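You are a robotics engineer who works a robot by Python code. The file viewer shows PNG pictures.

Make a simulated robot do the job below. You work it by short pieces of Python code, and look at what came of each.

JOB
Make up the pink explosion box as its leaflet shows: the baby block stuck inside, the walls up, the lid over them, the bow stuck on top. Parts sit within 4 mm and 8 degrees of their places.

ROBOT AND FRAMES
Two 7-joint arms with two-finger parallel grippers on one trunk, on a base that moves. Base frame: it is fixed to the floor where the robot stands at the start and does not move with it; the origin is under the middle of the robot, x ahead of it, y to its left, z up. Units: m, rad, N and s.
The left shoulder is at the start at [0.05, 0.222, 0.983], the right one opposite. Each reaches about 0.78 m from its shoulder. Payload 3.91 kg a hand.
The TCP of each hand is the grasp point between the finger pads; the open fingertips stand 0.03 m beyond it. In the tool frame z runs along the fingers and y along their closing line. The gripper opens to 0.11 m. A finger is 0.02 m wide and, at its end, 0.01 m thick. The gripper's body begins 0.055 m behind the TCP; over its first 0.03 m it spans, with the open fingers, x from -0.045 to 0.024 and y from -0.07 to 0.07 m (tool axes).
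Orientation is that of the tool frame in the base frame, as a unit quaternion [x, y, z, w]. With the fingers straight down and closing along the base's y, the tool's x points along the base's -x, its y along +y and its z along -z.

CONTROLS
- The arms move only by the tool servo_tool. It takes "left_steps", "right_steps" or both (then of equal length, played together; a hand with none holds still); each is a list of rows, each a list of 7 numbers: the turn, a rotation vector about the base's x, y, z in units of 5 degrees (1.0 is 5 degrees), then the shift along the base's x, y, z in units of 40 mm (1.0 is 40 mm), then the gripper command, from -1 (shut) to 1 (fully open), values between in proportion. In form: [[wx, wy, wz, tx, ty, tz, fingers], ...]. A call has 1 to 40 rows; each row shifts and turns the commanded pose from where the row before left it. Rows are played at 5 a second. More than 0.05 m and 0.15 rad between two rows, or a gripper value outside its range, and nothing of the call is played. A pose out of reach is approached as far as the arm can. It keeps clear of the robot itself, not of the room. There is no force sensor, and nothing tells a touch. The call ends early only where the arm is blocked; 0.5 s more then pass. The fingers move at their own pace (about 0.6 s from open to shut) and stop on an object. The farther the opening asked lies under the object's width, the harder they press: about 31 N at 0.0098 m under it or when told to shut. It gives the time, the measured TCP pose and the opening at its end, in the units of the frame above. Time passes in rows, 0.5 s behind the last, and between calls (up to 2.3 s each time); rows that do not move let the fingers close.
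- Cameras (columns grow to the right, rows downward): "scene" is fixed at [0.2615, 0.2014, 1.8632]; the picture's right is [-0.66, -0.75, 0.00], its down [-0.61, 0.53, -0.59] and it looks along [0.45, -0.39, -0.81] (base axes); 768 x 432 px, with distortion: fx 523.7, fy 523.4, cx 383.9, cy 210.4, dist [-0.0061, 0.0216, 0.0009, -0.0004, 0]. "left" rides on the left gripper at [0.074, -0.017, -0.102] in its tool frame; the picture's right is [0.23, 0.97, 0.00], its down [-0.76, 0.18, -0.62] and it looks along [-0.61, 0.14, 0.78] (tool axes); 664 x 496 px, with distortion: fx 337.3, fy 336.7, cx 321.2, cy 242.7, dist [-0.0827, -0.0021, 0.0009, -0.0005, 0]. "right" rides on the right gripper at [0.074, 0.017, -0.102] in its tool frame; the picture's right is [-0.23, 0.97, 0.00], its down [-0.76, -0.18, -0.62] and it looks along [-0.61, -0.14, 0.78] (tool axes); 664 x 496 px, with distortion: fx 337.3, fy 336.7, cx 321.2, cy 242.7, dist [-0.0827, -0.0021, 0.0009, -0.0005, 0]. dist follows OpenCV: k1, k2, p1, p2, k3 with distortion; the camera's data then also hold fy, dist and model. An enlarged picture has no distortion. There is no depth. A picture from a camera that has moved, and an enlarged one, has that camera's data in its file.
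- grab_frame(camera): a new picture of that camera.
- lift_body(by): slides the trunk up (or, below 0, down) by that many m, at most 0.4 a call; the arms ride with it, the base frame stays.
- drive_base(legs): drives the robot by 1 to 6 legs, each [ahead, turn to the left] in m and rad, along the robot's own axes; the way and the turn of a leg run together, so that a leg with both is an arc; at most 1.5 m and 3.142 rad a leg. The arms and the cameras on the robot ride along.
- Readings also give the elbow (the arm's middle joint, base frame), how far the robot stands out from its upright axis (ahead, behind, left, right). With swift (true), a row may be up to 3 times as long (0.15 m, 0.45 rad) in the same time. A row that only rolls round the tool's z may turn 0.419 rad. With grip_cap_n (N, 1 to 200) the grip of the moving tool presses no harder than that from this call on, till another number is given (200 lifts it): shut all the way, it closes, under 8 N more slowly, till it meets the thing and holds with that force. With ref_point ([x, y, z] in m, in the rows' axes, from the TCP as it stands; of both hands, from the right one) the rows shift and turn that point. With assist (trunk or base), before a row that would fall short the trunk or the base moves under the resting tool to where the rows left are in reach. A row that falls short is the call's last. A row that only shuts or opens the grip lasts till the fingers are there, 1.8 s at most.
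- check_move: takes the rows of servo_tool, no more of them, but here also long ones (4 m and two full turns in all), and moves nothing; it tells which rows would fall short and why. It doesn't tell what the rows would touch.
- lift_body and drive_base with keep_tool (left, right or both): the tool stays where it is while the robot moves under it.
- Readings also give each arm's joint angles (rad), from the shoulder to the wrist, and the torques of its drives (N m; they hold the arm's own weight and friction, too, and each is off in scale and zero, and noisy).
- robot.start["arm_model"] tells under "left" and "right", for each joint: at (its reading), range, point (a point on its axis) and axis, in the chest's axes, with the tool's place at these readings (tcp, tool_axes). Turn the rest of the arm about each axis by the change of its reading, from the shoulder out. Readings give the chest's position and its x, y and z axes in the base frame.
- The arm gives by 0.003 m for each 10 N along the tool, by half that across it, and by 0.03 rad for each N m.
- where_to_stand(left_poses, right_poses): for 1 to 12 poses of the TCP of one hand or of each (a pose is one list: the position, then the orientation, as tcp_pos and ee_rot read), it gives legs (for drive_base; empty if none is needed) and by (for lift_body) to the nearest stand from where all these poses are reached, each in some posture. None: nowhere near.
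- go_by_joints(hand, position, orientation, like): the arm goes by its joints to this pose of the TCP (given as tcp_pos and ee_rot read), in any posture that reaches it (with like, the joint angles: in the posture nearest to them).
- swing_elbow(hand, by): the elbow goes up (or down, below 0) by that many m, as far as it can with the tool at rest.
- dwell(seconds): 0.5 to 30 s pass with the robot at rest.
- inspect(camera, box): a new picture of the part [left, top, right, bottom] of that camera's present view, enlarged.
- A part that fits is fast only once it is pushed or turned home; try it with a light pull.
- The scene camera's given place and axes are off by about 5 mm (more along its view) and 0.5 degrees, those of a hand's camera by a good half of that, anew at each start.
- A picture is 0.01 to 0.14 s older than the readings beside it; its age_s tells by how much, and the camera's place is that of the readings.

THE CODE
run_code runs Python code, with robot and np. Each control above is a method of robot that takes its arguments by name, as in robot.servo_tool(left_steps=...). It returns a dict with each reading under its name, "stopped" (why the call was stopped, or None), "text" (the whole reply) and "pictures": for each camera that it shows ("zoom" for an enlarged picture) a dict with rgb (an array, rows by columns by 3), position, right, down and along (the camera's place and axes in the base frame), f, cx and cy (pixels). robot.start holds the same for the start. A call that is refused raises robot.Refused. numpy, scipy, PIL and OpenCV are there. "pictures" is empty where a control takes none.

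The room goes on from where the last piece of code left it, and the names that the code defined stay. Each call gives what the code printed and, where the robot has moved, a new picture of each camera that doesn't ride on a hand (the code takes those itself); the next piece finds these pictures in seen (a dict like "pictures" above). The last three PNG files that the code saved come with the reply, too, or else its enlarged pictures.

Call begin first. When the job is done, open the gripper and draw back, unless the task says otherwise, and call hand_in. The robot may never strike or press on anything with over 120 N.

Request:
begin()

```text
The code runs in /workdir/runs/start0.
t: 0.0
left_tcp_pos: [0.4556, 0.0616, 1.1264]
left_ee_rot: [0.0, 1.0, 0.001, 0.0]
left_finger_gap: 0.11
left_joint angles: [2.318, 0.12, -1.709, 0.859, -0.953, 2.011, -2.316]
left_joint torques: [16.6, 1.15, 3.14, -2.64, 0.1, -0.01, -0.01]
left_elbow: [0.2702, 0.2382, 1.1842]
right_tcp_pos: [0.2888, -0.2803, 1.0665]
right_ee_rot: [0.0, 1.0, 0.0, 0.0]
right_finger_gap: 0.1099
right_joint angles: [-0.054, 2.204, 0.717, 1.923, -0.726, 1.826, -2.412]
right_joint torques: [4.63, 6.34, 3.87, -3.23, 0.04, -0.03, 0.02]
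right_elbow: [0.0737, -0.4546, 1.1708]
trunk travel left (down, up): [-0.225, 0.257]
robot x, y, heading: [-0.0006, 0.0005, -0.002]
stands out: [0.504, 0.293, 0.306, 0.529]
chest position: [0.0002, 0.0009, 0.9836]
chest axes: [[1.0, 0.0, 0.0], [0.0, 1.0, 0.0], [0.0, 0.0, 1.0]]
at 0 s; pictures: scene
```

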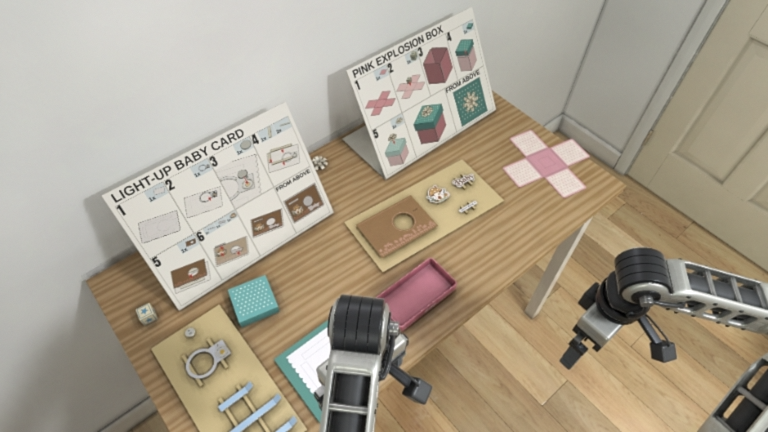

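```python
import numpy as np
from PIL import Image
def save(p,name):
    Image.fromarray(np.asarray(p['rgb']).astype(np.uint8)).save(name)
r=robot.inspect(camera='scene',box=[335,0,515,185]); save(r['pictures']['zoom'],'a.png')
r=robot.inspect(camera='scene',box=[480,110,630,215]); save(r['pictures']['zoom'],'b.png')
r=robot.inspect(camera='scene',box=[110,250,310,400]); save(r['pictures']['zoom'],'c.png')
print(robot.start.keys()); print(robot.start['arm_model'])
print({k:v for k,v in r['pictures']['zoom'].items() if k!='rgb'})
```

```text
dict_keys(['stopped', 'text', 't', 'left_tcp_pos', 'left_ee_rot', 'left_finger_gap', 'left_joint angles', 'left_joint torques', 'left_elbow', 'right_tcp_pos', 'right_ee_rot', 'right_finger_gap', 'right_joint angles', 'right_joint torques', 'right_elbow', 'trunk travel left (down, up)', 'robot x, y, heading', 'stands out', 'chest position', 'chest axes', 'pictures', 'arm_model'])
{'left': {'at': [2.31745, 0.12113, -1.70938, 0.8587, -0.95382, 2.00992, -2.31535], 'range': [[-1.15192, 2.96706], [-0.40143, 2.56563], [-2.56563, 2.56563], [0.03491, 2.51327], [-2.86234, 2.86234], [-2.00713, 2.00713], [-3.00197, 3.00197]], 'point': [[0.05, 0.1578, 0.0], [0.05, 0.2222, 0.0], [0.115, 0.233, 0.0602], [0.2705, 0.2385, 0.2003], [0.3357, 0.1919, 0.2499], [0.4558, 0.0616, 0.3332], [0.4558, 0.0616, 0.2782]], 'axis': [[0.0, -1.0, 0.0], [-0.6792, 0.0, 0.7339], [-0.7286, -0.1209, -0.6742], [0.6605, 0.1371, -0.7382], [-0.6136, 0.6652, -0.4254], [0.7351, 0.678, -0.0002], [0.0, 0.0003, 1.0]], 'slides': [False, False, False, False, False, False, False], 'tcp': [0.4558, 0.0616, 0.1432], 'tool_axes': [[-1.0, -0.0005, 0.0], [-0.0005, 1.0, -0.0003], [0.0, -0.0003, -1.0]]}, 'right': {'at': [-0.05428, 2.2047, 0.71733, 1.92335, -0.72606, 1.82649, -2.41187], 'range':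 [[-1.15192, 2.96706], [-0.40143, 2.56563], [-2.56563, 2.56563], [0.03491, 2.51327], [-2.86234, 2.86234], [-2.00713, 2.00713], [-3.00197, 3.00197]], 'point': [[0.05, -0.1578, 0.0], [0.05, -0.2222, 0.0], [0.0529, -0.2942, 0.0528], [0.0752, -0.4542, 0.1858], [0.1477, -0.4073, 0.2236], [0.2891, -0.2813, 0.2733], [0.2892, -0.2813, 0.2183]], 'axis': [[0.0, -1.0, 0.0], [-0.9985, 0.0, 0.0542], [0.0321, -0.8057, 0.5915], [-0.6235, 0.4464, 0.6419], [0.722, 0.6437, 0.2537], [-0.6654, 0.7465, -0.0004], [0.0009, 0.0003, -1.0]], 'slides': [False, False, False, False, False, False, False], 'tcp': [0.2893, -0.2812, 0.0833], 'tool_axes': [[-1.0, 0.0018, -0.0009], [0.0018, 1.0, 0.0003], [0.0009, 0.0003, -1.0]]}}
{'position': array([0.2615, 0.2014, 1.8632]), 'right': array([-0.6566, -0.7542,  0.    ]), 'down': array([-0.609 ,  0.5301, -0.5901]), 'along': array([ 0.445 , -0.3874, -0.8074]), 'f': 1518.1, 'cx': 887.7, 'cy': -114.5, 'age_s': 0.024}
at 0 s; pictures: a.png, b.png, c.png
```

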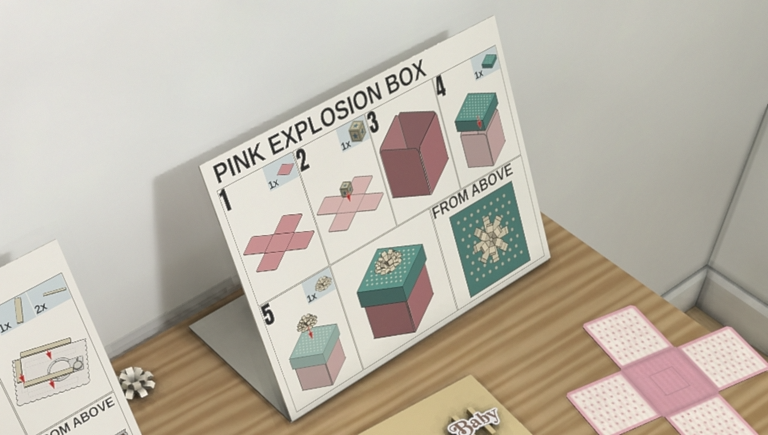

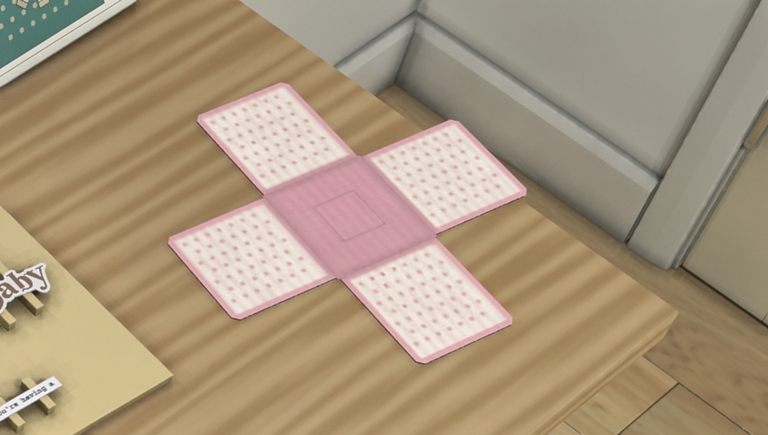

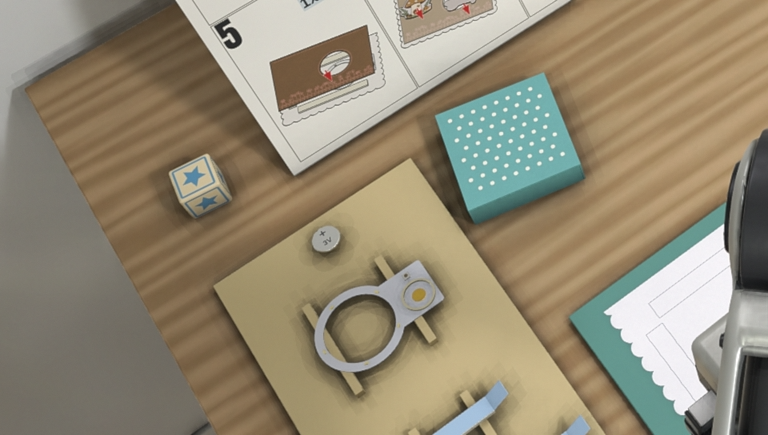

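```python
r=robot.inspect(camera='scene',box=[350,50,430,125]); save(r['pictures']['zoom'],'a.png')
r=robot.inspect(camera='scene',box=[415,15,495,90]); save(r['pictures']['zoom'],'b.png')
r=robot.inspect(camera='scene',box=[370,70,500,175]); save(r['pictures']['zoom'],'c.png')
print(robot.start['text'])
```

```text
t: 0.0
left_tcp_pos: [0.4556, 0.0616, 1.1264]
left_ee_rot: [0.0, 1.0, 0.001, 0.0]
left_finger_gap: 0.11
left_joint angles: [2.318, 0.12, -1.709, 0.859, -0.953, 2.011, -2.316]
left_joint torques: [16.6, 1.15, 3.14, -2.64, 0.1, -0.01, -0.01]
left_elbow: [0.2702, 0.2382, 1.1842]
right_tcp_pos: [0.2888, -0.2803, 1.0665]
right_ee_rot: [0.0, 1.0, 0.0, 0.0]
right_finger_gap: 0.1099
right_joint angles: [-0.054, 2.204, 0.717, 1.923, -0.726, 1.826, -2.412]
right_joint torques: [4.63, 6.34, 3.87, -3.23, 0.04, -0.03, 0.02]
right_elbow: [0.0737, -0.4546, 1.1708]
trunk travel left (down, up): [-0.225, 0.257]
robot x, y, heading: [-0.0006, 0.0005, -0.002]
stands out: [0.504, 0.293, 0.306, 0.529]
chest position: [0.0002, 0.0009, 0.9836]
chest axes: [[1.0, 0.0, 0.0], [0.0, 1.0, 0.0], [0.0, 0.0, 1.0]]
at 0 s; pictures: a.png, b.png, c.png
```

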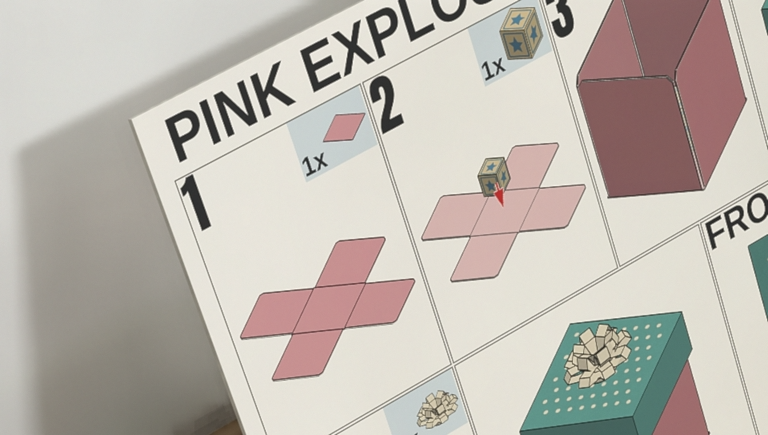

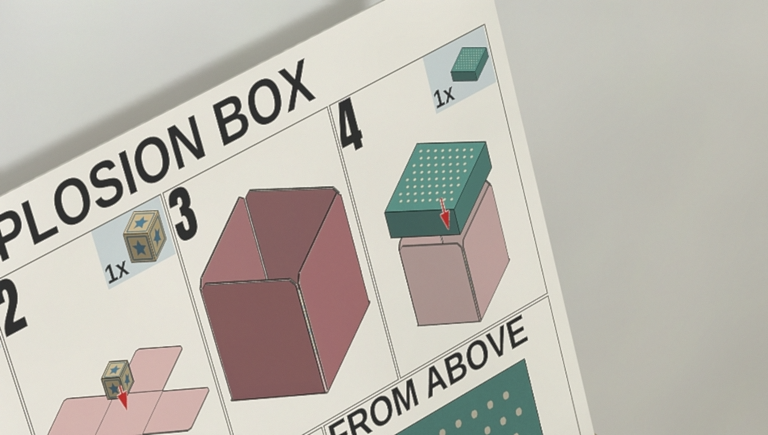

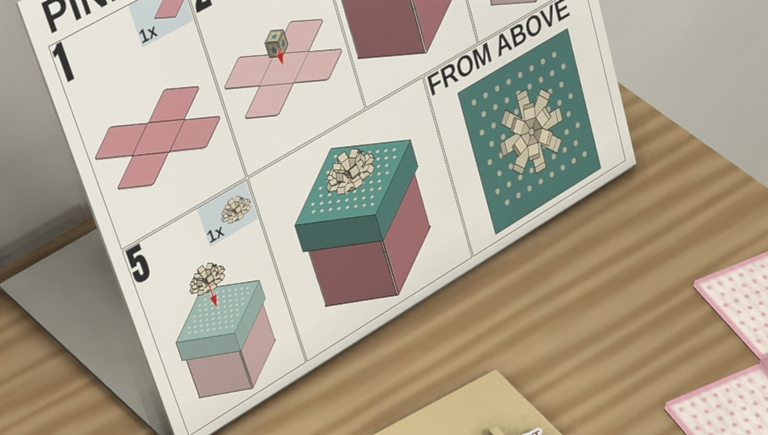

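```python
import cv2
from scipy.spatial.transform import Rotation as Rot
np.set_printoptions(precision=4,suppress=True)
def KD(p):
    K=np.array([[p['f'],0,p['cx']],[0,p.get('fy',p['f']),p['cy']],[0,0,1.]])
    D=np.array(p.get('dist',[0,0,0,0,0]),float)
    return K,D
def ray(p,uv):
    K,D=KD(p)
    n=cv2.undistortPoints(np.array([[uv]],float),K,D)[0,0]
    d=n[0]*np.array(p['right'])+n[1]*np.array(p['down'])+np.array(p['along'])
    return np.array(p['position'],float),d/np.linalg.norm(d)
def onz(p,uv,z):
    o,d=ray(p,uv); return o+d*(z-o[2])/d[2]
def proj(p,X):
    K,D=KD(p); X=np.atleast_2d(np.array(X,float))-p['position']
    c=np.stack([X@p['right'],X@p['down'],X@p['along']],1)
    return cv2.projectPoints(c,np.zeros(3),np.zeros(3),K,D)[0][:,0]
def tri(obs):
    A=np.zeros((3,3));b=np.zeros(3);L=[]
    for p,uv in obs:
        o,d=ray(p,uv);M=np.eye(3)-np.outer(d,d);A+=M;b+=M@o;L.append((M,o))
    X=np.linalg.solve(A,b)
    return X,np.array([np.linalg.norm(M@(X-o)) for M,o in L])
S0=robot.grab_frame(camera='scene')['pictures']['scene']
L0=robot.grab_frame(camera='left')['pictures']['left']
R0=robot.grab_frame(camera='right')['pictures']['right']
save(L0,'a.png');save(R0,'b.png')
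print({k:v for k,v in L0.items() if k!='rgb'})
for n,uv in dict(box=(546,161),block=(146,314),lid=(252,298),bow=(320,162),c1=(626,186),c2=(86,281),c3=(497,94)).items():
    print(n,onz(S0,uv,0.75))
```

```text
{'position': array([0.3821, 0.044 , 1.2295]), 'right': array([-0.2277,  0.9737, -0.0009]), 'down': array([0.7612, 0.1785, 0.6235]), 'along': array([ 0.6073,  0.1413, -0.7819]), 'f': 337.3, 'cx': 321.2, 'cy': 242.7, 'fy': 336.7, 'dist': array([-0.0827, -0.0021,  0.0009, -0.0005,  0.    ]), 'model': 'radial', 'age_s': 0.028}
box [ 0.7046 -0.7927  0.75  ]
block [1.0117 0.2733 0.75  ]
lid [0.8862 0.0677 0.75  ]
bow [ 1.1213 -0.3079  0.75  ]
c1 [ 0.5038 -0.8853  0.75  ]
c2 [1.1856 0.3424 0.75  ]
c3 [ 0.9839 -0.8995  0.75  ]
at 0 s; pictures: a.png, b.png
```

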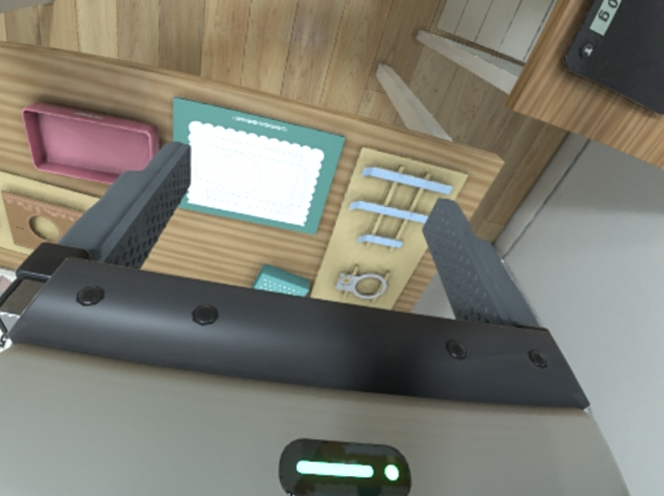

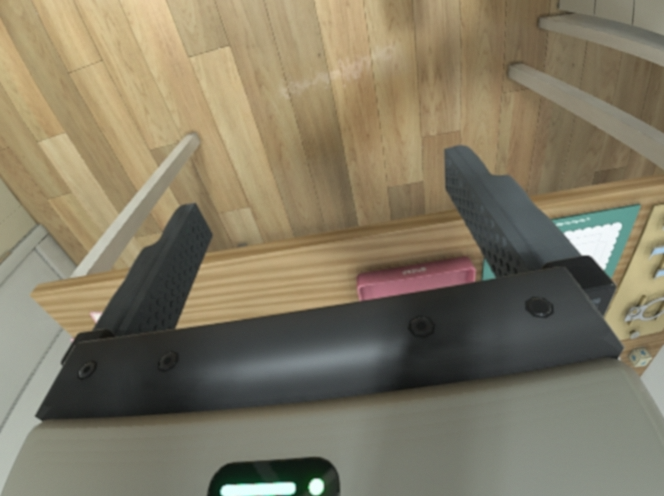

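```python
print(tri([(S0,(275,360)),(L0,(316,235))]))
print(tri([(S0,(626,186)),(R0,(32,290))]))
print(tri([(L0,(346,137)),(R0,(640,205))]))
for z in (0.74,0.76,0.78):
    print(z,onz(L0,(505,157),z),onz(L0,(508,107),z),onz(L0,(660,163),z),onz(L0,(550,0),z))
print(onz(L0,(380,66),0),onz(L0,(418,35),0),onz(R0,(193,135),0))
```

```text
(array([0.7124, 0.113 , 0.7853]), array([0.0011, 0.0011]))
(array([ 0.4931, -0.8421,  0.7957]), array([0.0013, 0.0013]))
(array([0.5311, 0.1115, 0.81  ]), array([0.0005, 0.0005]))
0.74 [0.5259 0.3766 0.74  ] [0.4541 0.3391 0.74  ] [0.4551 0.6636 0.74  ] [0.3131 0.3245 0.74  ]
0.76 [0.52  0.363 0.76 ] [0.4512 0.3271 0.76  ] [0.4521 0.6383 0.76  ] [0.3159 0.3131 0.76  ]
0.78 [0.5142 0.3494 0.78  ] [0.4482 0.315  0.78  ] [0.4491 0.613  0.78  ] [0.3187 0.3016 0.78  ]
[0.5526 0.2854 0.    ] [0.4313 0.3746 0.    ] [ 0.5359 -0.8112  0.    ]
at 0 s; pictures: none, as the robot has not moved
```

```python
ST=dict(robot.start)
GR={'left':1.0,'right':1.0}
def upd(r):
    for k,v in r.items():
        if k not in('pictures',): ST[k]=v
    if r.get('stopped'): print('STOPPED:',r['stopped'])
    return r
def pose(h): return np.array(ST[h+'_tcp_pos'],float),Rot.from_quat(ST[h+'_ee_rot'])
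def g_of(w): return float(np.clip(w/0.11*2-1,-1,1))
def rows_to(p0,R0_,p1,R1,g,step=0.03,astep=0.12,n=None):
    dp=np.array(p1)-p0; dw=(R1*R0_.inv()).as_rotvec()
    if n is None: n=max(1,int(np.ceil(max(np.linalg.norm(dp)/step,np.linalg.norm(dw)/astep))))
    return [list(dw/n/np.radians(5))+list(dp/n/0.04)+[g] for _ in range(n)]
def play(h,rows,**kw):
    r=None
    for i in range(0,len(rows),40):
        r=upd(robot.servo_tool(**{h+'_steps':[[float(x) for x in q] for q in rows[i:i+40]]},**kw))
        if r.get('stopped'): break
    return r
def move(h,p=None,R=None,g=None,step=0.03,astep=0.12,quiet=False,**kw):
    p0,R0_=pose(h)
    if p is None:p=p0
    if R is None:R=R0_
    if g is not None: GR[h]=g
    r=play(h,rows_to(p0,R0_,p,R,GR[h],step,astep),**kw)
    p1,R1=pose(h)
    if not quiet: print(h,'at',p1,'err',(p1-p)*1000,'ang',np.degrees((R1*R.inv()).magnitude()).round(2),'gap',ST[h+'_finger_gap'])
    return r
def frame(zdir,ydir):
    z=np.array(zdir,float);z/=np.linalg.norm(z);y=np.array(ydir,float);y-=z*(y@z);y/=np.linalg.norm(y)
    return Rot.from_matrix(np.stack([np.cross(y,z),y,z],1))
DOWN=Rot.from_quat([0,1,0,0])
def Rz(d): return Rot.from_euler('z',d,degrees=True)
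def Ry(d): return Rot.from_euler('y',d,degrees=True)
def Rx(d): return Rot.from_euler('x',d,degrees=True)
def cam(c,name=None):
    p=robot.grab_frame(camera=c)['pictures'][c]
    if name: save(p,name)
    return p
def zoom(c,box,name=None):
    p=robot.inspect(camera=c,box=[int(b) for b in box])['pictures']['zoom']
    if name: save(p,name)
    return p
for n,uv in dict(corner=(561,128),wall=(640,168),door=(767,250),wallL=(130,430)).items(): print(n,onz(S0,uv,0))
for n,uv in dict(box=(546,161),block=(146,314),lid=(252,298),bow=(320,162),c1=(626,186),c2=(86,281),c3=(497,94),lf1a=(180,309),lf1b=(333,213),lf2a=(387,178),lf2b=(495,110),lf2back=(342,139)).items():
    print(n,onz(S0,uv,0.79))
zb=zoom('scene',[290,130,370,185],'a.png')
zb=zoom('scene',[115,290,185,335],'b.png')
zb=zoom('scene',[490,125,610,200],'c.png')
print(robot.check_move(right_steps=[[0,0,0,5,0,0,1]])['text'])
```

```text
corner [ 1.0929 -1.6931  0.    ]
wall [ 0.6862 -1.7605  0.    ]
door [ 0.0867 -1.7635  0.    ]
wallL [1.159  0.5531 0.    ]
box [ 0.6887 -0.757   0.79  ]
block [0.9847 0.2708 0.79  ]
lid [0.8637 0.0725 0.79  ]
bow [ 1.0904 -0.2896  0.79  ]
c1 [ 0.4951 -0.8463  0.79  ]
c2 [1.1524 0.3373 0.79  ]
c3 [ 0.9579 -0.8599  0.79  ]
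lf1a [0.9462 0.2082 0.79  ]
lf1b [ 0.9314 -0.2111  0.79  ]
lf2a [ 0.9281 -0.3899  0.79  ]
lf2b [ 0.9148 -0.8027  0.79  ]
lf2back [ 1.1188 -0.3883  0.79  ]
every row is in reach
at 0 s; pictures: scene, a.png, b.png, c.png
```

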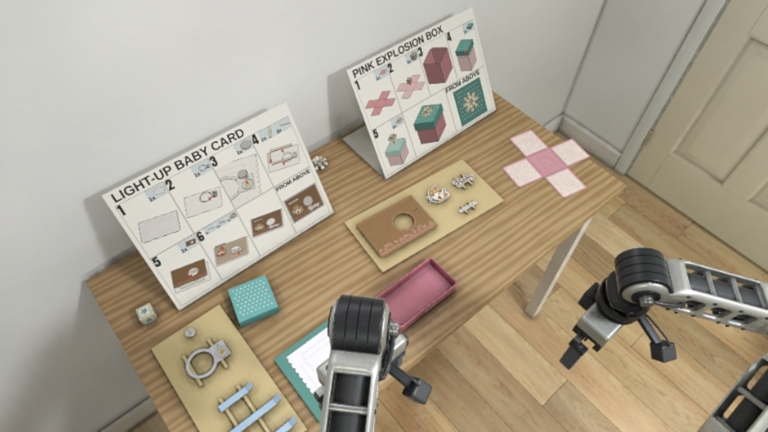

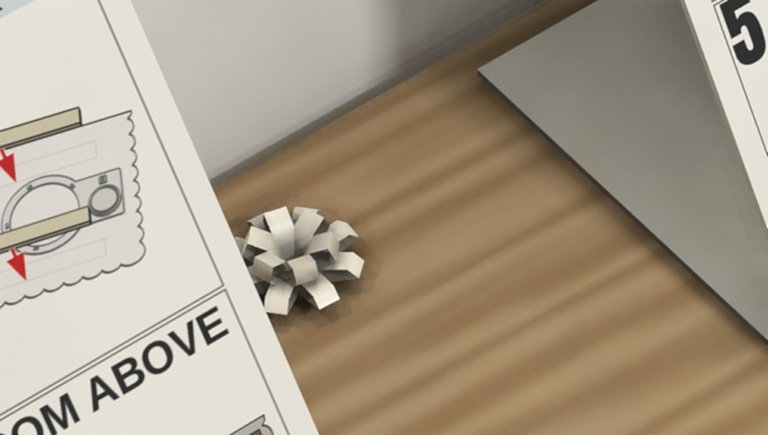

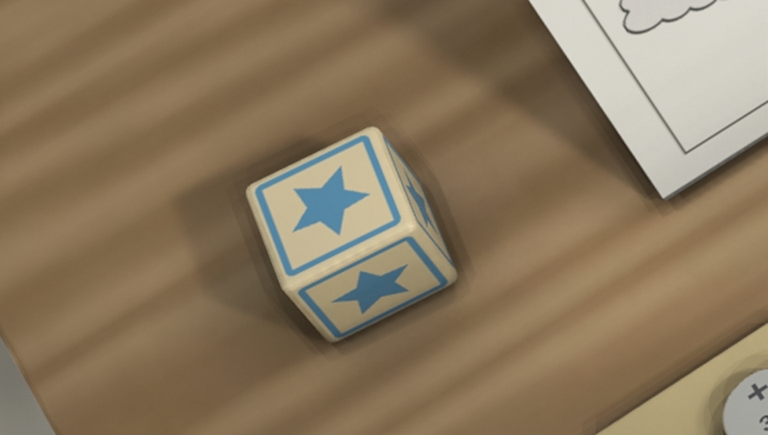

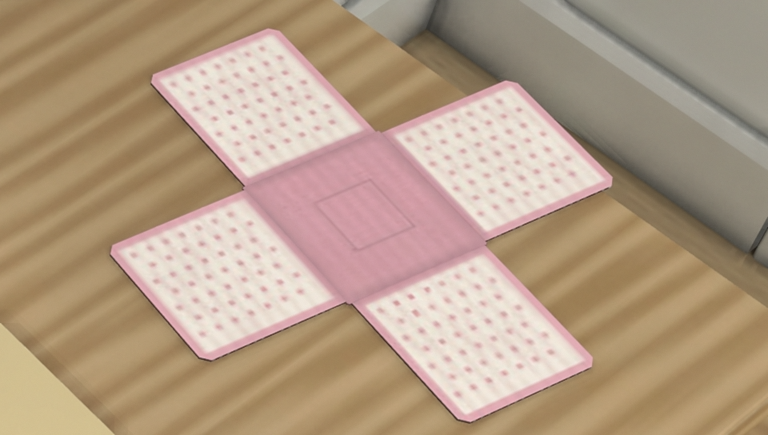

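```python
pts=dict(b_fl=(244,187),b_fr=(378,131),b_nr=(486,243),b_nl=(350,302),far_l=(149,77),far_r=(274,26),r_f=(513,79),r_n=(615,183),n_r=(596,364),n_l=(465,424),l_n=(207,362),l_f=(108,249),sq1=(318,202),sq2=(372,180),sq3=(414,226),sq4=(360,250),e1=(340,3),e2=(767,303))
for k,uv in pts.items(): print(k,onz(zb,uv,0.79))
```

```text
b_fl [ 0.7338 -0.7264  0.79  ]
b_fr [ 0.7149 -0.803   0.79  ]
b_nr [ 0.6369 -0.7844  0.79  ]
b_nl [ 0.6558 -0.7081  0.79  ]
far_l [ 0.8108 -0.7472  0.79  ]
far_r [ 0.7932 -0.8204  0.79  ]
r_f [ 0.6934 -0.88    0.79  ]
r_n [ 0.6199 -0.861   0.79  ]
n_r [ 0.5595 -0.7632  0.79  ]
n_l [ 0.5772 -0.6907  0.79  ]
l_n [ 0.6759 -0.6312  0.79  ]
l_f [ 0.7503 -0.6485  0.79  ]
sq1 [ 0.7047 -0.7453  0.79  ]
sq2 [ 0.6968 -0.7756  0.79  ]
sq3 [ 0.6655 -0.7675  0.79  ]
sq4 [ 0.6728 -0.7366  0.79  ]
e1 [ 0.7819 -0.8576  0.79  ]
e2 [ 0.5295 -0.8523  0.79  ]
at 0 s; pictures: none, as the robot has not moved
```

```python
def P(p,R): return [float(x) for x in list(p)+list(R.as_quat())]
for n,p,h in [('block',(0.975,0.27,0.83),'left'),('lid',(0.85,0.075,0.83),'left'),('bow',(1.08,-0.285,0.83),'left'),('bow',(1.08,-0.285,0.83),'right'),('box',(0.685,-0.755,0.85),'right')]:
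    for t in (0,-25,-45):
        try:
            r=robot.where_to_stand(**{h+'_poses':[P(p,Ry(t)*DOWN)]})
            print(n,h,t,r['text'][:300].replace('\n',' | '))
        except Exception as e: print(n,e)
```

```text
block left 0 legs: [[0.375, 0.0], [0.0, -0.524]] | by: -0.1
block left -25 legs: [[0.375, 0.0]] | by: 0.0
block left -45 legs: [[0.375, 0.0]] | by: 0.0
lid left 0 legs: [[0.375, 0.0]] | by: 0.0
lid left -25 legs: [[0.3, 0.0]] | by: 0.0
lid left -45 legs: [[0.225, 0.0]] | by: 0.0
bow left 0 legs: [[0.0, -0.675], [0.4802, 0.0], [0.0, -0.372]] | by: -0.1
bow left -25 legs: [[0.0, -0.675], [0.4802, 0.0], [0.0, -0.372]] | by: -0.1
bow left -45 legs: [[0.0, -0.675], [0.4802, 0.0], [0.0, 0.152]] | by: -0.1
bow right 0 legs: [[0.0, -0.197], [0.3824, 0.0], [0.0, 1.244]] | by: -0.1
bow right -25 legs: [[0.0, -0.197], [0.3824, 0.0], [0.0, 0.721]] | by: -0.1
bow right -45 legs: [[0.0, -0.197], [0.3824, 0.0], [0.0, 0.459]] | by: -0.1
box right 0 legs: [[0.0, -0.644], [0.375, 0.0], [0.0, 0.644]] | by: 0.0
box right -25 legs: [[0.0, -0.785], [0.3182, 0.0], [0.0, 0.785]] | by: 0.0
box right -45 legs: [[0.0, -0.983], [0.2704, 0.0], [0.0, 0.983]] | by: 0.0
at 0 s; pictures: scene
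```

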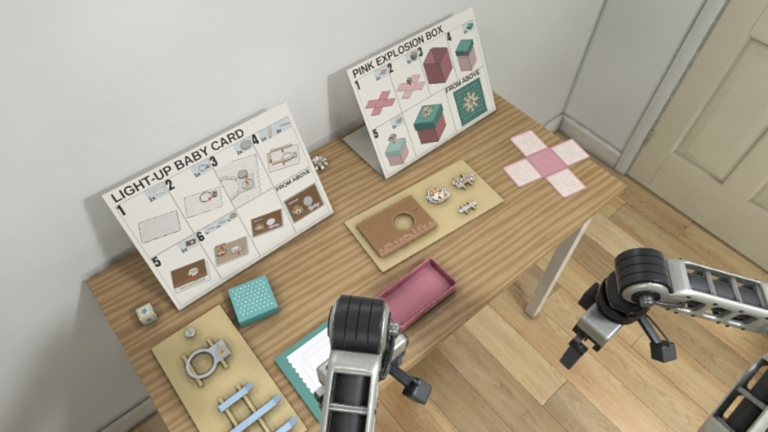

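```python
p,_=pose('left')
move('left',p,Rz(90)*DOWN); La=cam('left','a.png')
move('left',p,Rz(179)*DOWN); Lb=cam('left','b.png')
print(ST['left_joint angles'])
```

```text
left at [0.4558 0.0613 1.1261] err [ 0.2 -0.3 -0.3] ang 0.28 gap 0.11
left at [0.4559 0.0611 1.1263] err [ 0.3 -0.5 -0.1] ang 0.19 gap 0.11
[2.538, 0.021, -2.272, 0.857, -0.48, 1.845, 0.606]
at 6 s; pictures: scene, a.png, b.png
```

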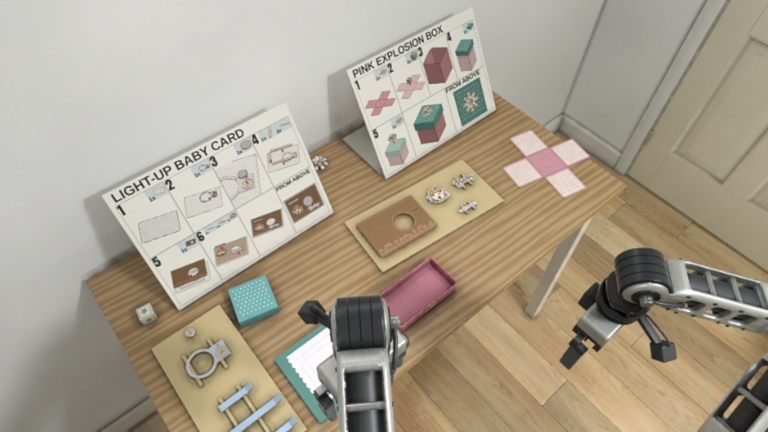

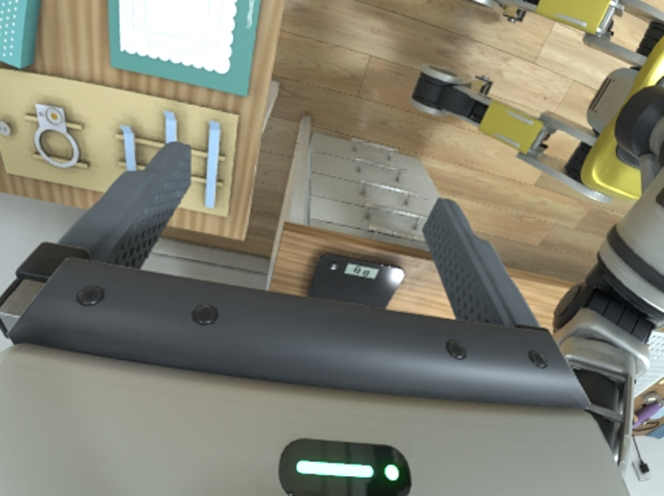

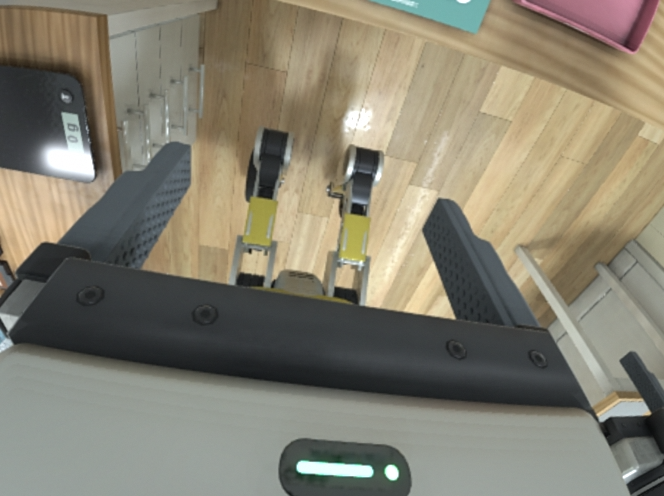

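```python
print(onz(Lb,(518,248),0),onz(Lb,(600,266),0),onz(Lb,(640,245),0))
print('knee',tri([(La,(415,90)),(Lb,(275,135))]))
print('desk corner',tri([(La,(283,222)),(Lb,(108,10))]),tri([(La,(283,222)),(L0,(508,107))]))
p,_=pose('right')
move('right',p,Rz(-110)*DOWN); Ra=cam('right','a.png')
move('right',p,Rz(-180)*DOWN); Rb=cam('right','b.png')
print(ST['right_joint angles'],ST['stands out'])
```

```text
[-0.2578 -1.0722  0.    ] [-0.27   -1.6079  0.    ] [-0.0944 -1.7415  0.    ]
knee (array([0.2387, 0.1179, 0.4898]), array([0.0027, 0.0027]))
desk corner (array([0.4602, 0.3451, 0.7281]), array([0.0011, 0.0011])) (array([0.4586, 0.3567, 0.712 ]), array([0.0007, 0.0007]))
right at [ 0.2884 -0.2803  1.0664] err [-0.4  0.  -0.1] ang 0.37 gap 0.1099
right at [ 0.2885 -0.2799  1.0665] err [-0.3  0.4  0. ] ang 0.4 gap 0.1099
[0.11, 2.375, 0.447, 1.923, -0.618, 1.7, 0.565] [0.557, 0.293, 0.293, 0.497]
at 13 s; pictures: scene, a.png, b.png
```

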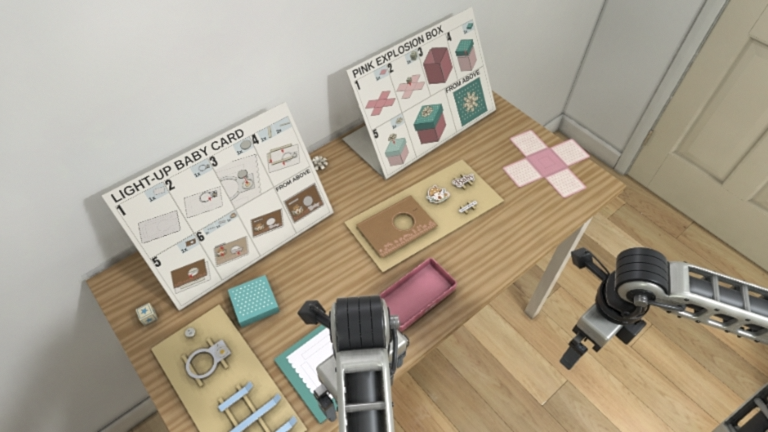

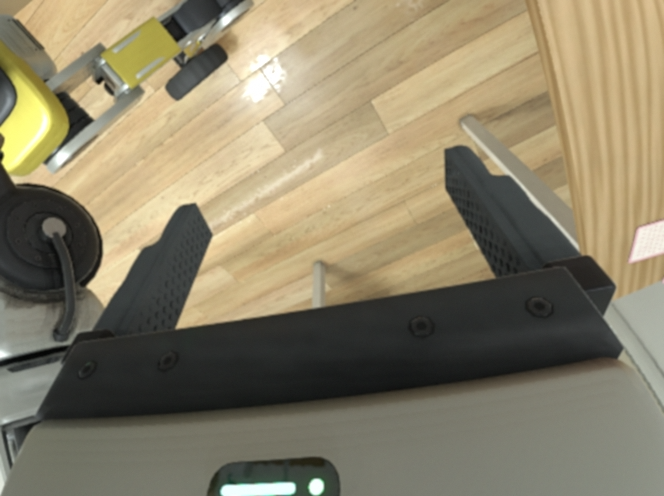

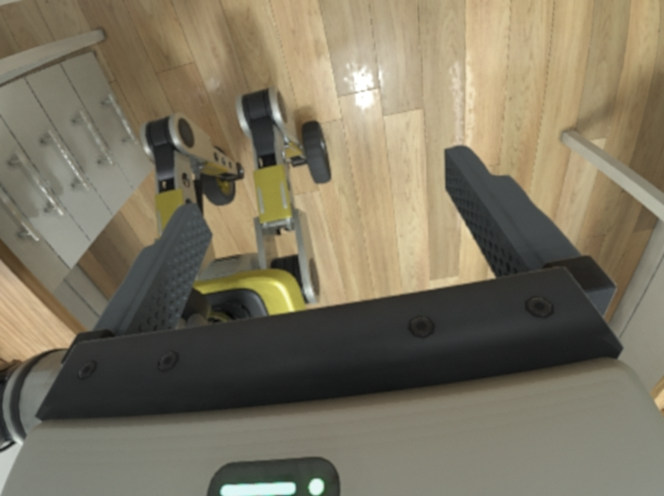

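```python
def ony(p,uv,y):
    o,d=ray(p,uv); return o+d*(y-o[1])/d[1]
print('leaflet tops',ony(S0,(286,103),-0.215),ony(S0,(347,68),-0.395),ony(S0,(472,8),-0.808))
move('right',pose('right')[0],Rz(-90)*DOWN,quiet=True);move('right',pose('right')[0],DOWN)
move('left',pose('left')[0],Rz(90)*DOWN,quiet=True);move('left',[0.42,0.15,1.11],DOWN)
r=upd(robot.drive_base(legs=[[0.30,0]])); print(r['text'])
L1=cam('left','a.png');R1=cam('right','b.png')
```

```text
leaflet tops [ 1.0737 -0.215   1.0588] [ 1.0804 -0.395   1.0574] [ 1.0612 -0.808   1.0515]
right at [ 0.2886 -0.2802  1.0661] err [-0.1  0.2 -0.3] ang 0.16 gap 0.1099
left at [0.4197 0.15   1.1094] err [-0.3  0.  -0.6] ang 0.23 gap 0.11
t: 27.3
left_tcp_pos: [0.7192, 0.1512, 1.1087]
left_ee_rot: [0.0, 1.0, 0.0, -0.002]
left_finger_gap: 0.11
left_joint angles: [2.457, 0.463, -1.873, 1.29, -0.841, 1.908, -2.307]
left_joint torques: [14.61, -1.06, 3.84, -2.96, 0.07, -0.01, -0.01]
left_elbow: [0.5295, 0.3371, 1.1934]
right_tcp_pos: [0.5888, -0.2806, 1.0661]
right_ee_rot: [0.002, 1.0, 0.0, 0.0]
right_finger_gap: 0.1099
right_joint angles: [-0.161, 2.143, 0.867, 1.927, -0.766, 1.883, -2.342]
right_joint torques: [5.39, 5.9, 3.99, -2.85, 0.01, -0.07, 0.02]
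right_elbow: [0.391, -0.4646, 1.1545]
trunk travel left (down, up): [-0.225, 0.257]
robot x, y, heading: [0.2988, 0.0012, 0.002]
stands out: [0.469, 0.293, 0.409, 0.537]
chest position: [0.2992, -0.0017, 0.9833]
chest axes: [[1.0, 0.0, -0.0002], [0.0, 1.0, 0.0], [0.0002, 0.0, 1.0]]
at 27 s; pictures: scene, a.png, b.png
```

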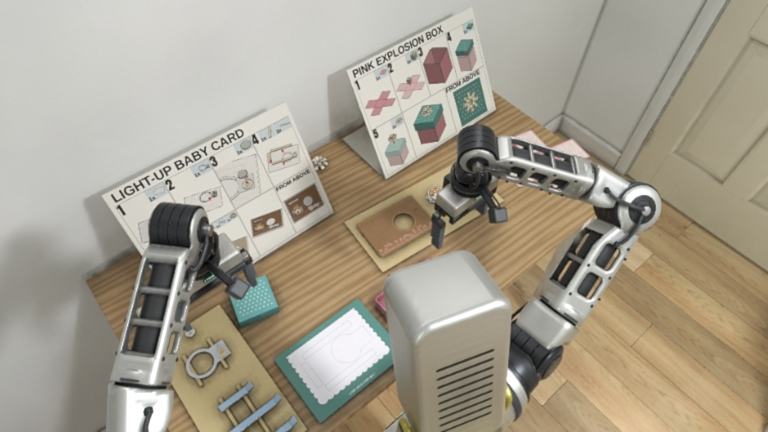

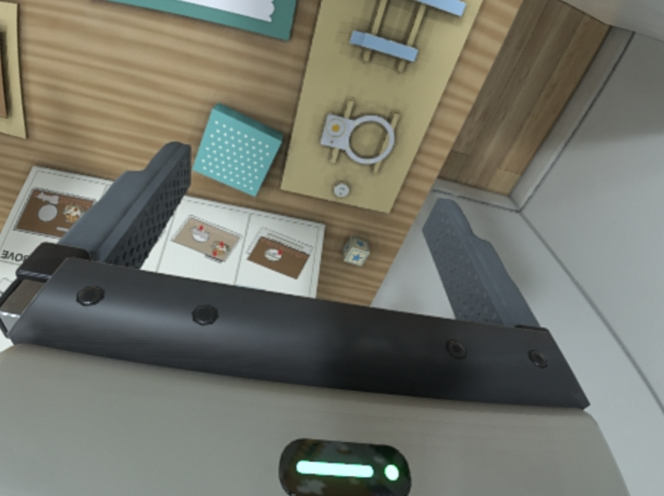

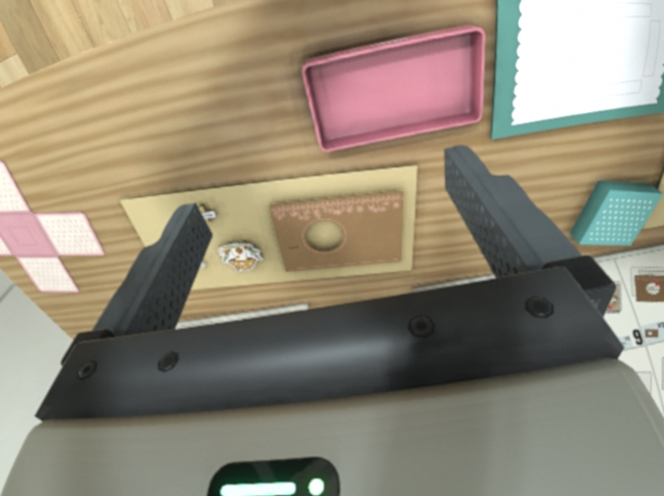

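```python
print('room corner',onz(L1,(522,210),0))
print('block top',tri([(L1,(357,257)),(S0,(145,311))]))
r=upd(robot.drive_base(legs=[[0.06,0]])); print(r['robot x, y, heading'],r['stands out'])
move('left',[0.76,0.10,0.98],DOWN); L2=cam('left','a.png')
move('left',[0.87,0.27,0.97],DOWN); L3=cam('left','b.png')
print(ST['left_elbow'],ST['left_joint angles'])
```

```text
room corner [1.1922 1.1695 0.    ]
block top (array([0.9805, 0.27  , 0.8004]), array([0.0047, 0.0047]))
[0.3601, 0.0007, -0.003] [0.469, 0.293, 0.409, 0.537]
left at [0.7599 0.0999 0.9782] err [-0.1 -0.1 -1.8] ang 0.23 gap 0.11
left at [0.8701 0.2719 0.971 ] err [0.1 1.9 1. ] ang 0.16 gap 0.11
[0.614, 0.3936, 1.1205] [2.208, 0.668, -2.039, 1.264, -1.096, 1.682, -2.637]
at 32 s; pictures: scene, a.png, b.png
```

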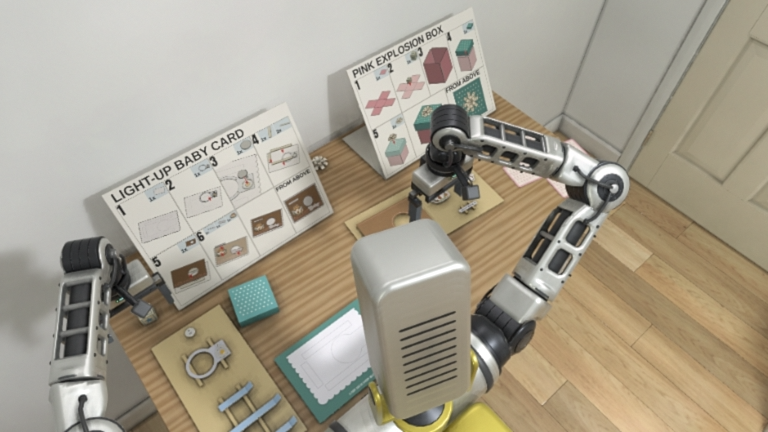

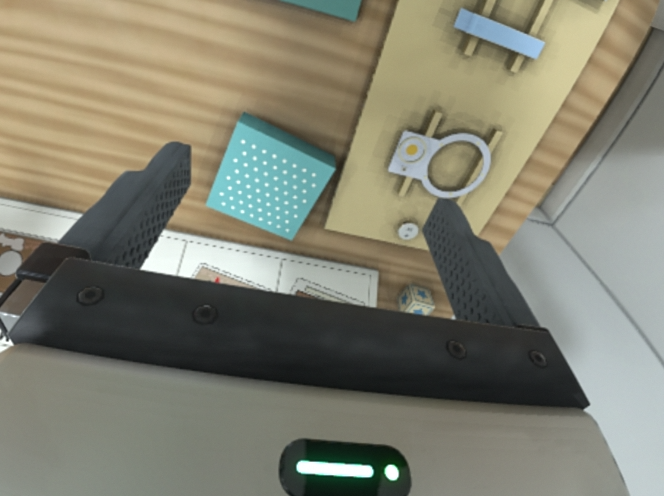

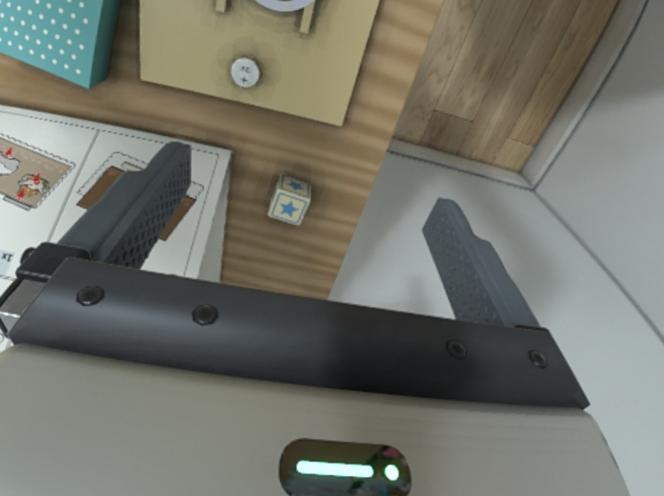

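```python
Zb1=zoom('left',[235,155,345,237],'a.png')
move('left',[0.93,0.31,0.93],Rz(-35)*DOWN); L4=cam('left','c.png')
uv=proj(L4,[0.98,0.27,0.80])[0];print(uv)
Zb2=zoom('left',[uv[0]-55,uv[1]-41,uv[0]+55,uv[1]+41],'b.png')
print(Zb1['rgb'].shape)
```

```text
left at [0.9009 0.2906 0.9497] err [-29.1 -19.4  19.7] ang 16.7 gap 0.11
[304.3694 200.6464]
(498, 664, 3)
at 33 s; pictures: scene, a.png, c.png, b.png
```

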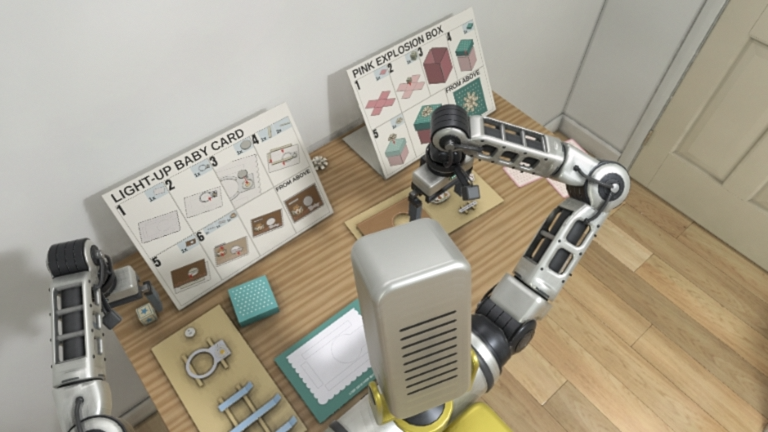

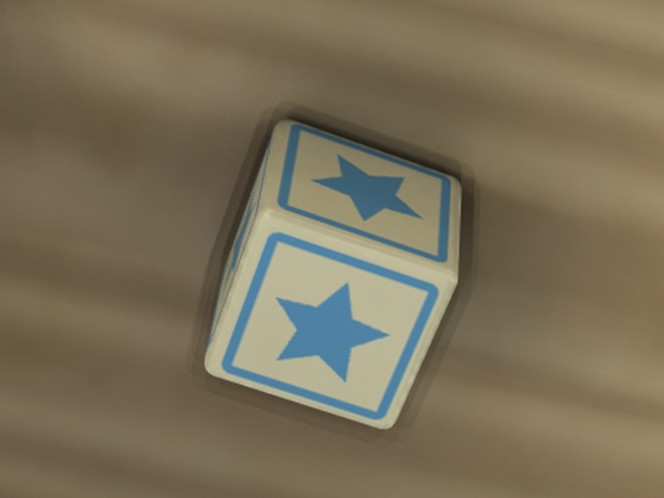

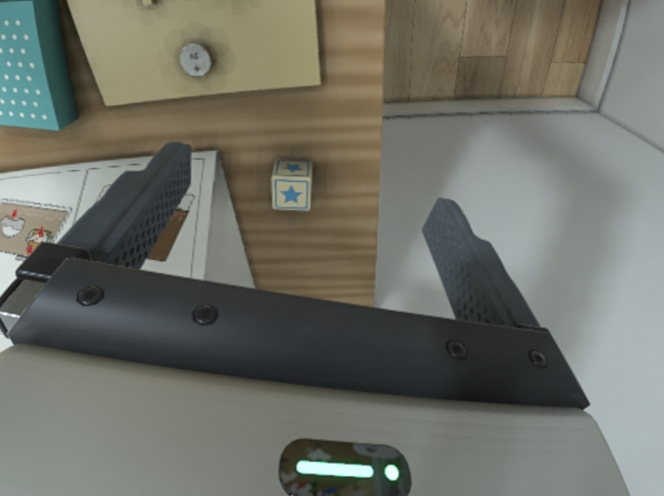

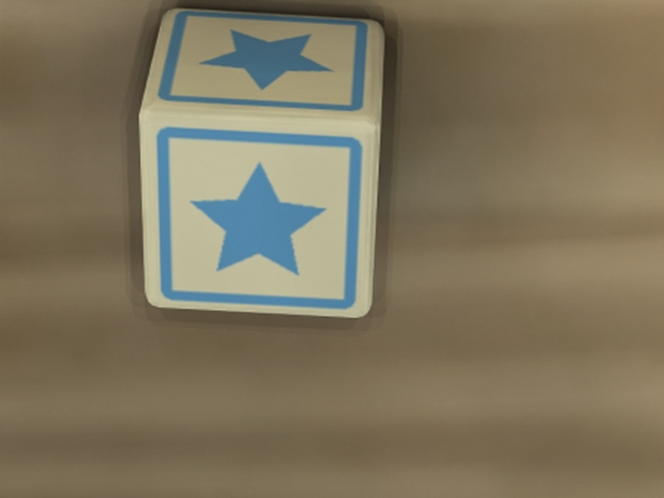

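```python
from scipy.optimize import least_squares
print(ST['text'])
def cube_pts(q):
    c=q[:3];R=Rz(q[3]);s=q[4]/2;k=q[5]/2
    top=[(-k,-k,s),(-k,k,s),(k,k,s),(k,-k,s)]
    fr=[(-s,-k,-k),(-s,k,-k),(-s,k,k),(-s,-k,k)]
    return R.apply(top+fr)+c
o1=np.array([(276,243),(428,292),(377,411),(231,366),(298,131),(443,180),(438,256),(288,204)],float)
o2=np.array([(169,138),(350,148),(345,299),(171,290),(187,13),(357,24),(352,104),(169,95)],float)
f=lambda q:np.r_[(proj(Zb1,cube_pts(q))-o1).ravel(),(proj(Zb2,cube_pts(q))-o2).ravel()]
s=least_squares(f,[0.98,0.27,0.79,0,0.03,0.024]);print(s.x,s.fun.round(1))
for Z,o in((Zb1,o1),(Zb2,o2)):
    s1=least_squares(lambda q:(proj(Z,cube_pts(np.r_[q[:4],0.03,q[4]]))-o).ravel(),[0.98,0.27,0.79,0,0.024]);print(s1.x,s1.fun.round(1))
print('mat corner',tri([(L1,(281,188)),(L2,(325,228)),(L3,(141,80)),(L4,(105,106))]))
print('mat corner2',tri([(L1,(389,213)),(L3,(343,125)),(L4,(321,85))]))
print('cell',tri([(L1,(341,190)),(L2,(408,231)),(L3,(245,73)),(L4,(196,60))]))
print('leaf corner',tri([(L1,(326,224)),(L2,(379,270)),(L3,(232,150)),(L4,(219,151))]))
```

```text
t: 33.1
left_tcp_pos: [0.9009, 0.2906, 0.9497]
left_ee_rot: [0.159, 0.987, 0.0, 0.002]
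left_finger_gap: 0.11
left_joint angles: [1.901, 0.675, -1.614, 1.105, -1.412, 1.827, -3.014]
left_joint torques: [19.09, -2.21, 4.35, -1.13, 0.2, 0.07, 0.03]
left_elbow: [0.6379, 0.393, 1.0626]
left hand out of reach, approached as far as the arm can: row 4 (row 4: joint 7 at its end (1 is at the shoulder); short by 0.012 m and 0.087 rad)
right_tcp_pos: [0.6497, -0.2804, 1.0663]
right_ee_rot: [0.002, 1.0, 0.0, 0.0]
right_finger_gap: 0.1099
right_joint angles: [-0.161, 2.14, 0.866, 1.934, -0.768, 1.88, -2.34]
right_joint torques: [4.78, 6.1, 4.05, -3.17, 0.03, 0.03, 0.02]
right_elbow: [0.4528, -0.4681, 1.1544]
left joints allow a turn about the tool's z of: [0.0, -6.109]
trunk travel left (down, up): [-0.225, 0.257]
robot x, y, heading: [0.3604, 0.0007, -0.003]
stands out: [0.589, 0.293, 0.453, 0.538]
chest position: [0.3599, -0.0002, 0.9848]
chest axes: [[1.0, 0.0, 0.0001], [0.0, 1.0, 0.0001], [-0.0001, -0.0001, 1.0]]
[ 0.9584  0.2635  0.8112 -8.3129  0.0308  0.0229] [ 2.5 -6.   2.5 -4.3  1.9 -2.2  1.8 -3.5  4.8 -5.6  2.1 -5.2  2.7 -4.6
  1.3 -3.7 -2.2  3.6 -1.8  3.  -2.   4.2  0.3  4.8 -0.1  6.5 -1.   4.6
 -1.8  4.1  0.3  3.6]
[ 0.9558  0.2631  0.8167 -8.1654  0.0223] [ 0.3 -1.2 -0.5 -0.3 -0.3  1.1  0.3  0.5  2.5 -0.4 -0.8 -0.7 -0.4 -0.2
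 -1.1  1.3]
[ 0.954   0.2647  0.8182 -8.425   0.0223] [-1.5 -0.9 -0.3 -1.1 -0.9  0.9  0.7  1.1  0.8  1.6  0.5  0.1 -0.2 -0.3
  1.1 -1.2]
mat corner (array([0.8804, 0.1317, 0.8034]), array([0.0031, 0.0012, 0.0018, 0.0006]))
mat corner2 (array([0.8859, 0.2934, 0.796 ]), array([0.0003, 0.0007, 0.0004]))
cell (array([0.8585, 0.212 , 0.8115]), array([0.0018, 0.0018, 0.0009, 0.0011]))
leaf corner (array([0.9268, 0.2067, 0.7997]), array([0.0024, 0.001 , 0.0013, 0.0008]))
at 33 s; pictures: none, as the robot has not moved
```

```python
CAMOFF={'left':(np.array([0.074,-0.017,-0.102]),np.array([-0.61,0.14,0.78])),'right':(np.array([0.074,0.017,-0.102]),np.array([-0.61,-0.14,0.78]))}
def shot(h,X=None,half=None,name=None,wait=0.6):
    if wait: upd(robot.dwell(seconds=wait))
    p=cam(h)
    if X is not None:
        uv=proj(p,X)[0]; d=(np.array(X)-p['position'])@p['along']; hw=max(55,half*337/d); hh=hw*0.75
        uv[0]=np.clip(uv[0],hw,664-hw);uv[1]=np.clip(uv[1],hh,496-hh)
        p=zoom(h,[uv[0]-hw,uv[1]-hh,uv[0]+hw,uv[1]+hh])
    p['tcp'],p['R']=pose(h); p['hand']=h
    if name: save(p,name)
    return p
def lookpose(X,R,d,side=0.0,ang=24):
    # TCP such that X is seen at distance d, in a direction 'ang' deg from tool z toward tool -x
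    v=np.array([-np.sin(np.radians(ang)),side,np.cos(np.radians(ang))])
    return np.array(X)-R.apply(np.array([0.074,0,-0.102])+v*d)
LID=np.array([0.845,0.075,0.83])
move('left',[0.84,0.22,0.98],Rz(20)*DOWN)
calL=[]
for i,(R,d) in enumerate([(Rz(20)*DOWN,0.22),(Rz(60)*DOWN,0.22),(Rz(100)*DOWN,0.24)]):
    move('left',lookpose(LID,R,d,ang=20),R)
    calL.append(shot('left',LID,0.085,'abc'[i]+'.png'))
```

```text
left at [0.8395 0.2194 0.9793] err [-0.5 -0.6 -0.7] ang 0.62 gap 0.11
left at [0.8449 0.0761 0.9352] err [1.0694 1.5256 0.4676] ang 0.08 gap 0.11
left at [0.8426 0.0728 0.9344] err [-1.7778 -1.1223 -0.3324] ang 0.46 gap 0.11
left at [0.847  0.0681 0.954 ] err [0.5961 1.062  0.4738] ang 0.47 gap 0.11
at 41 s; pictures: scene, a.png, b.png, c.png
```

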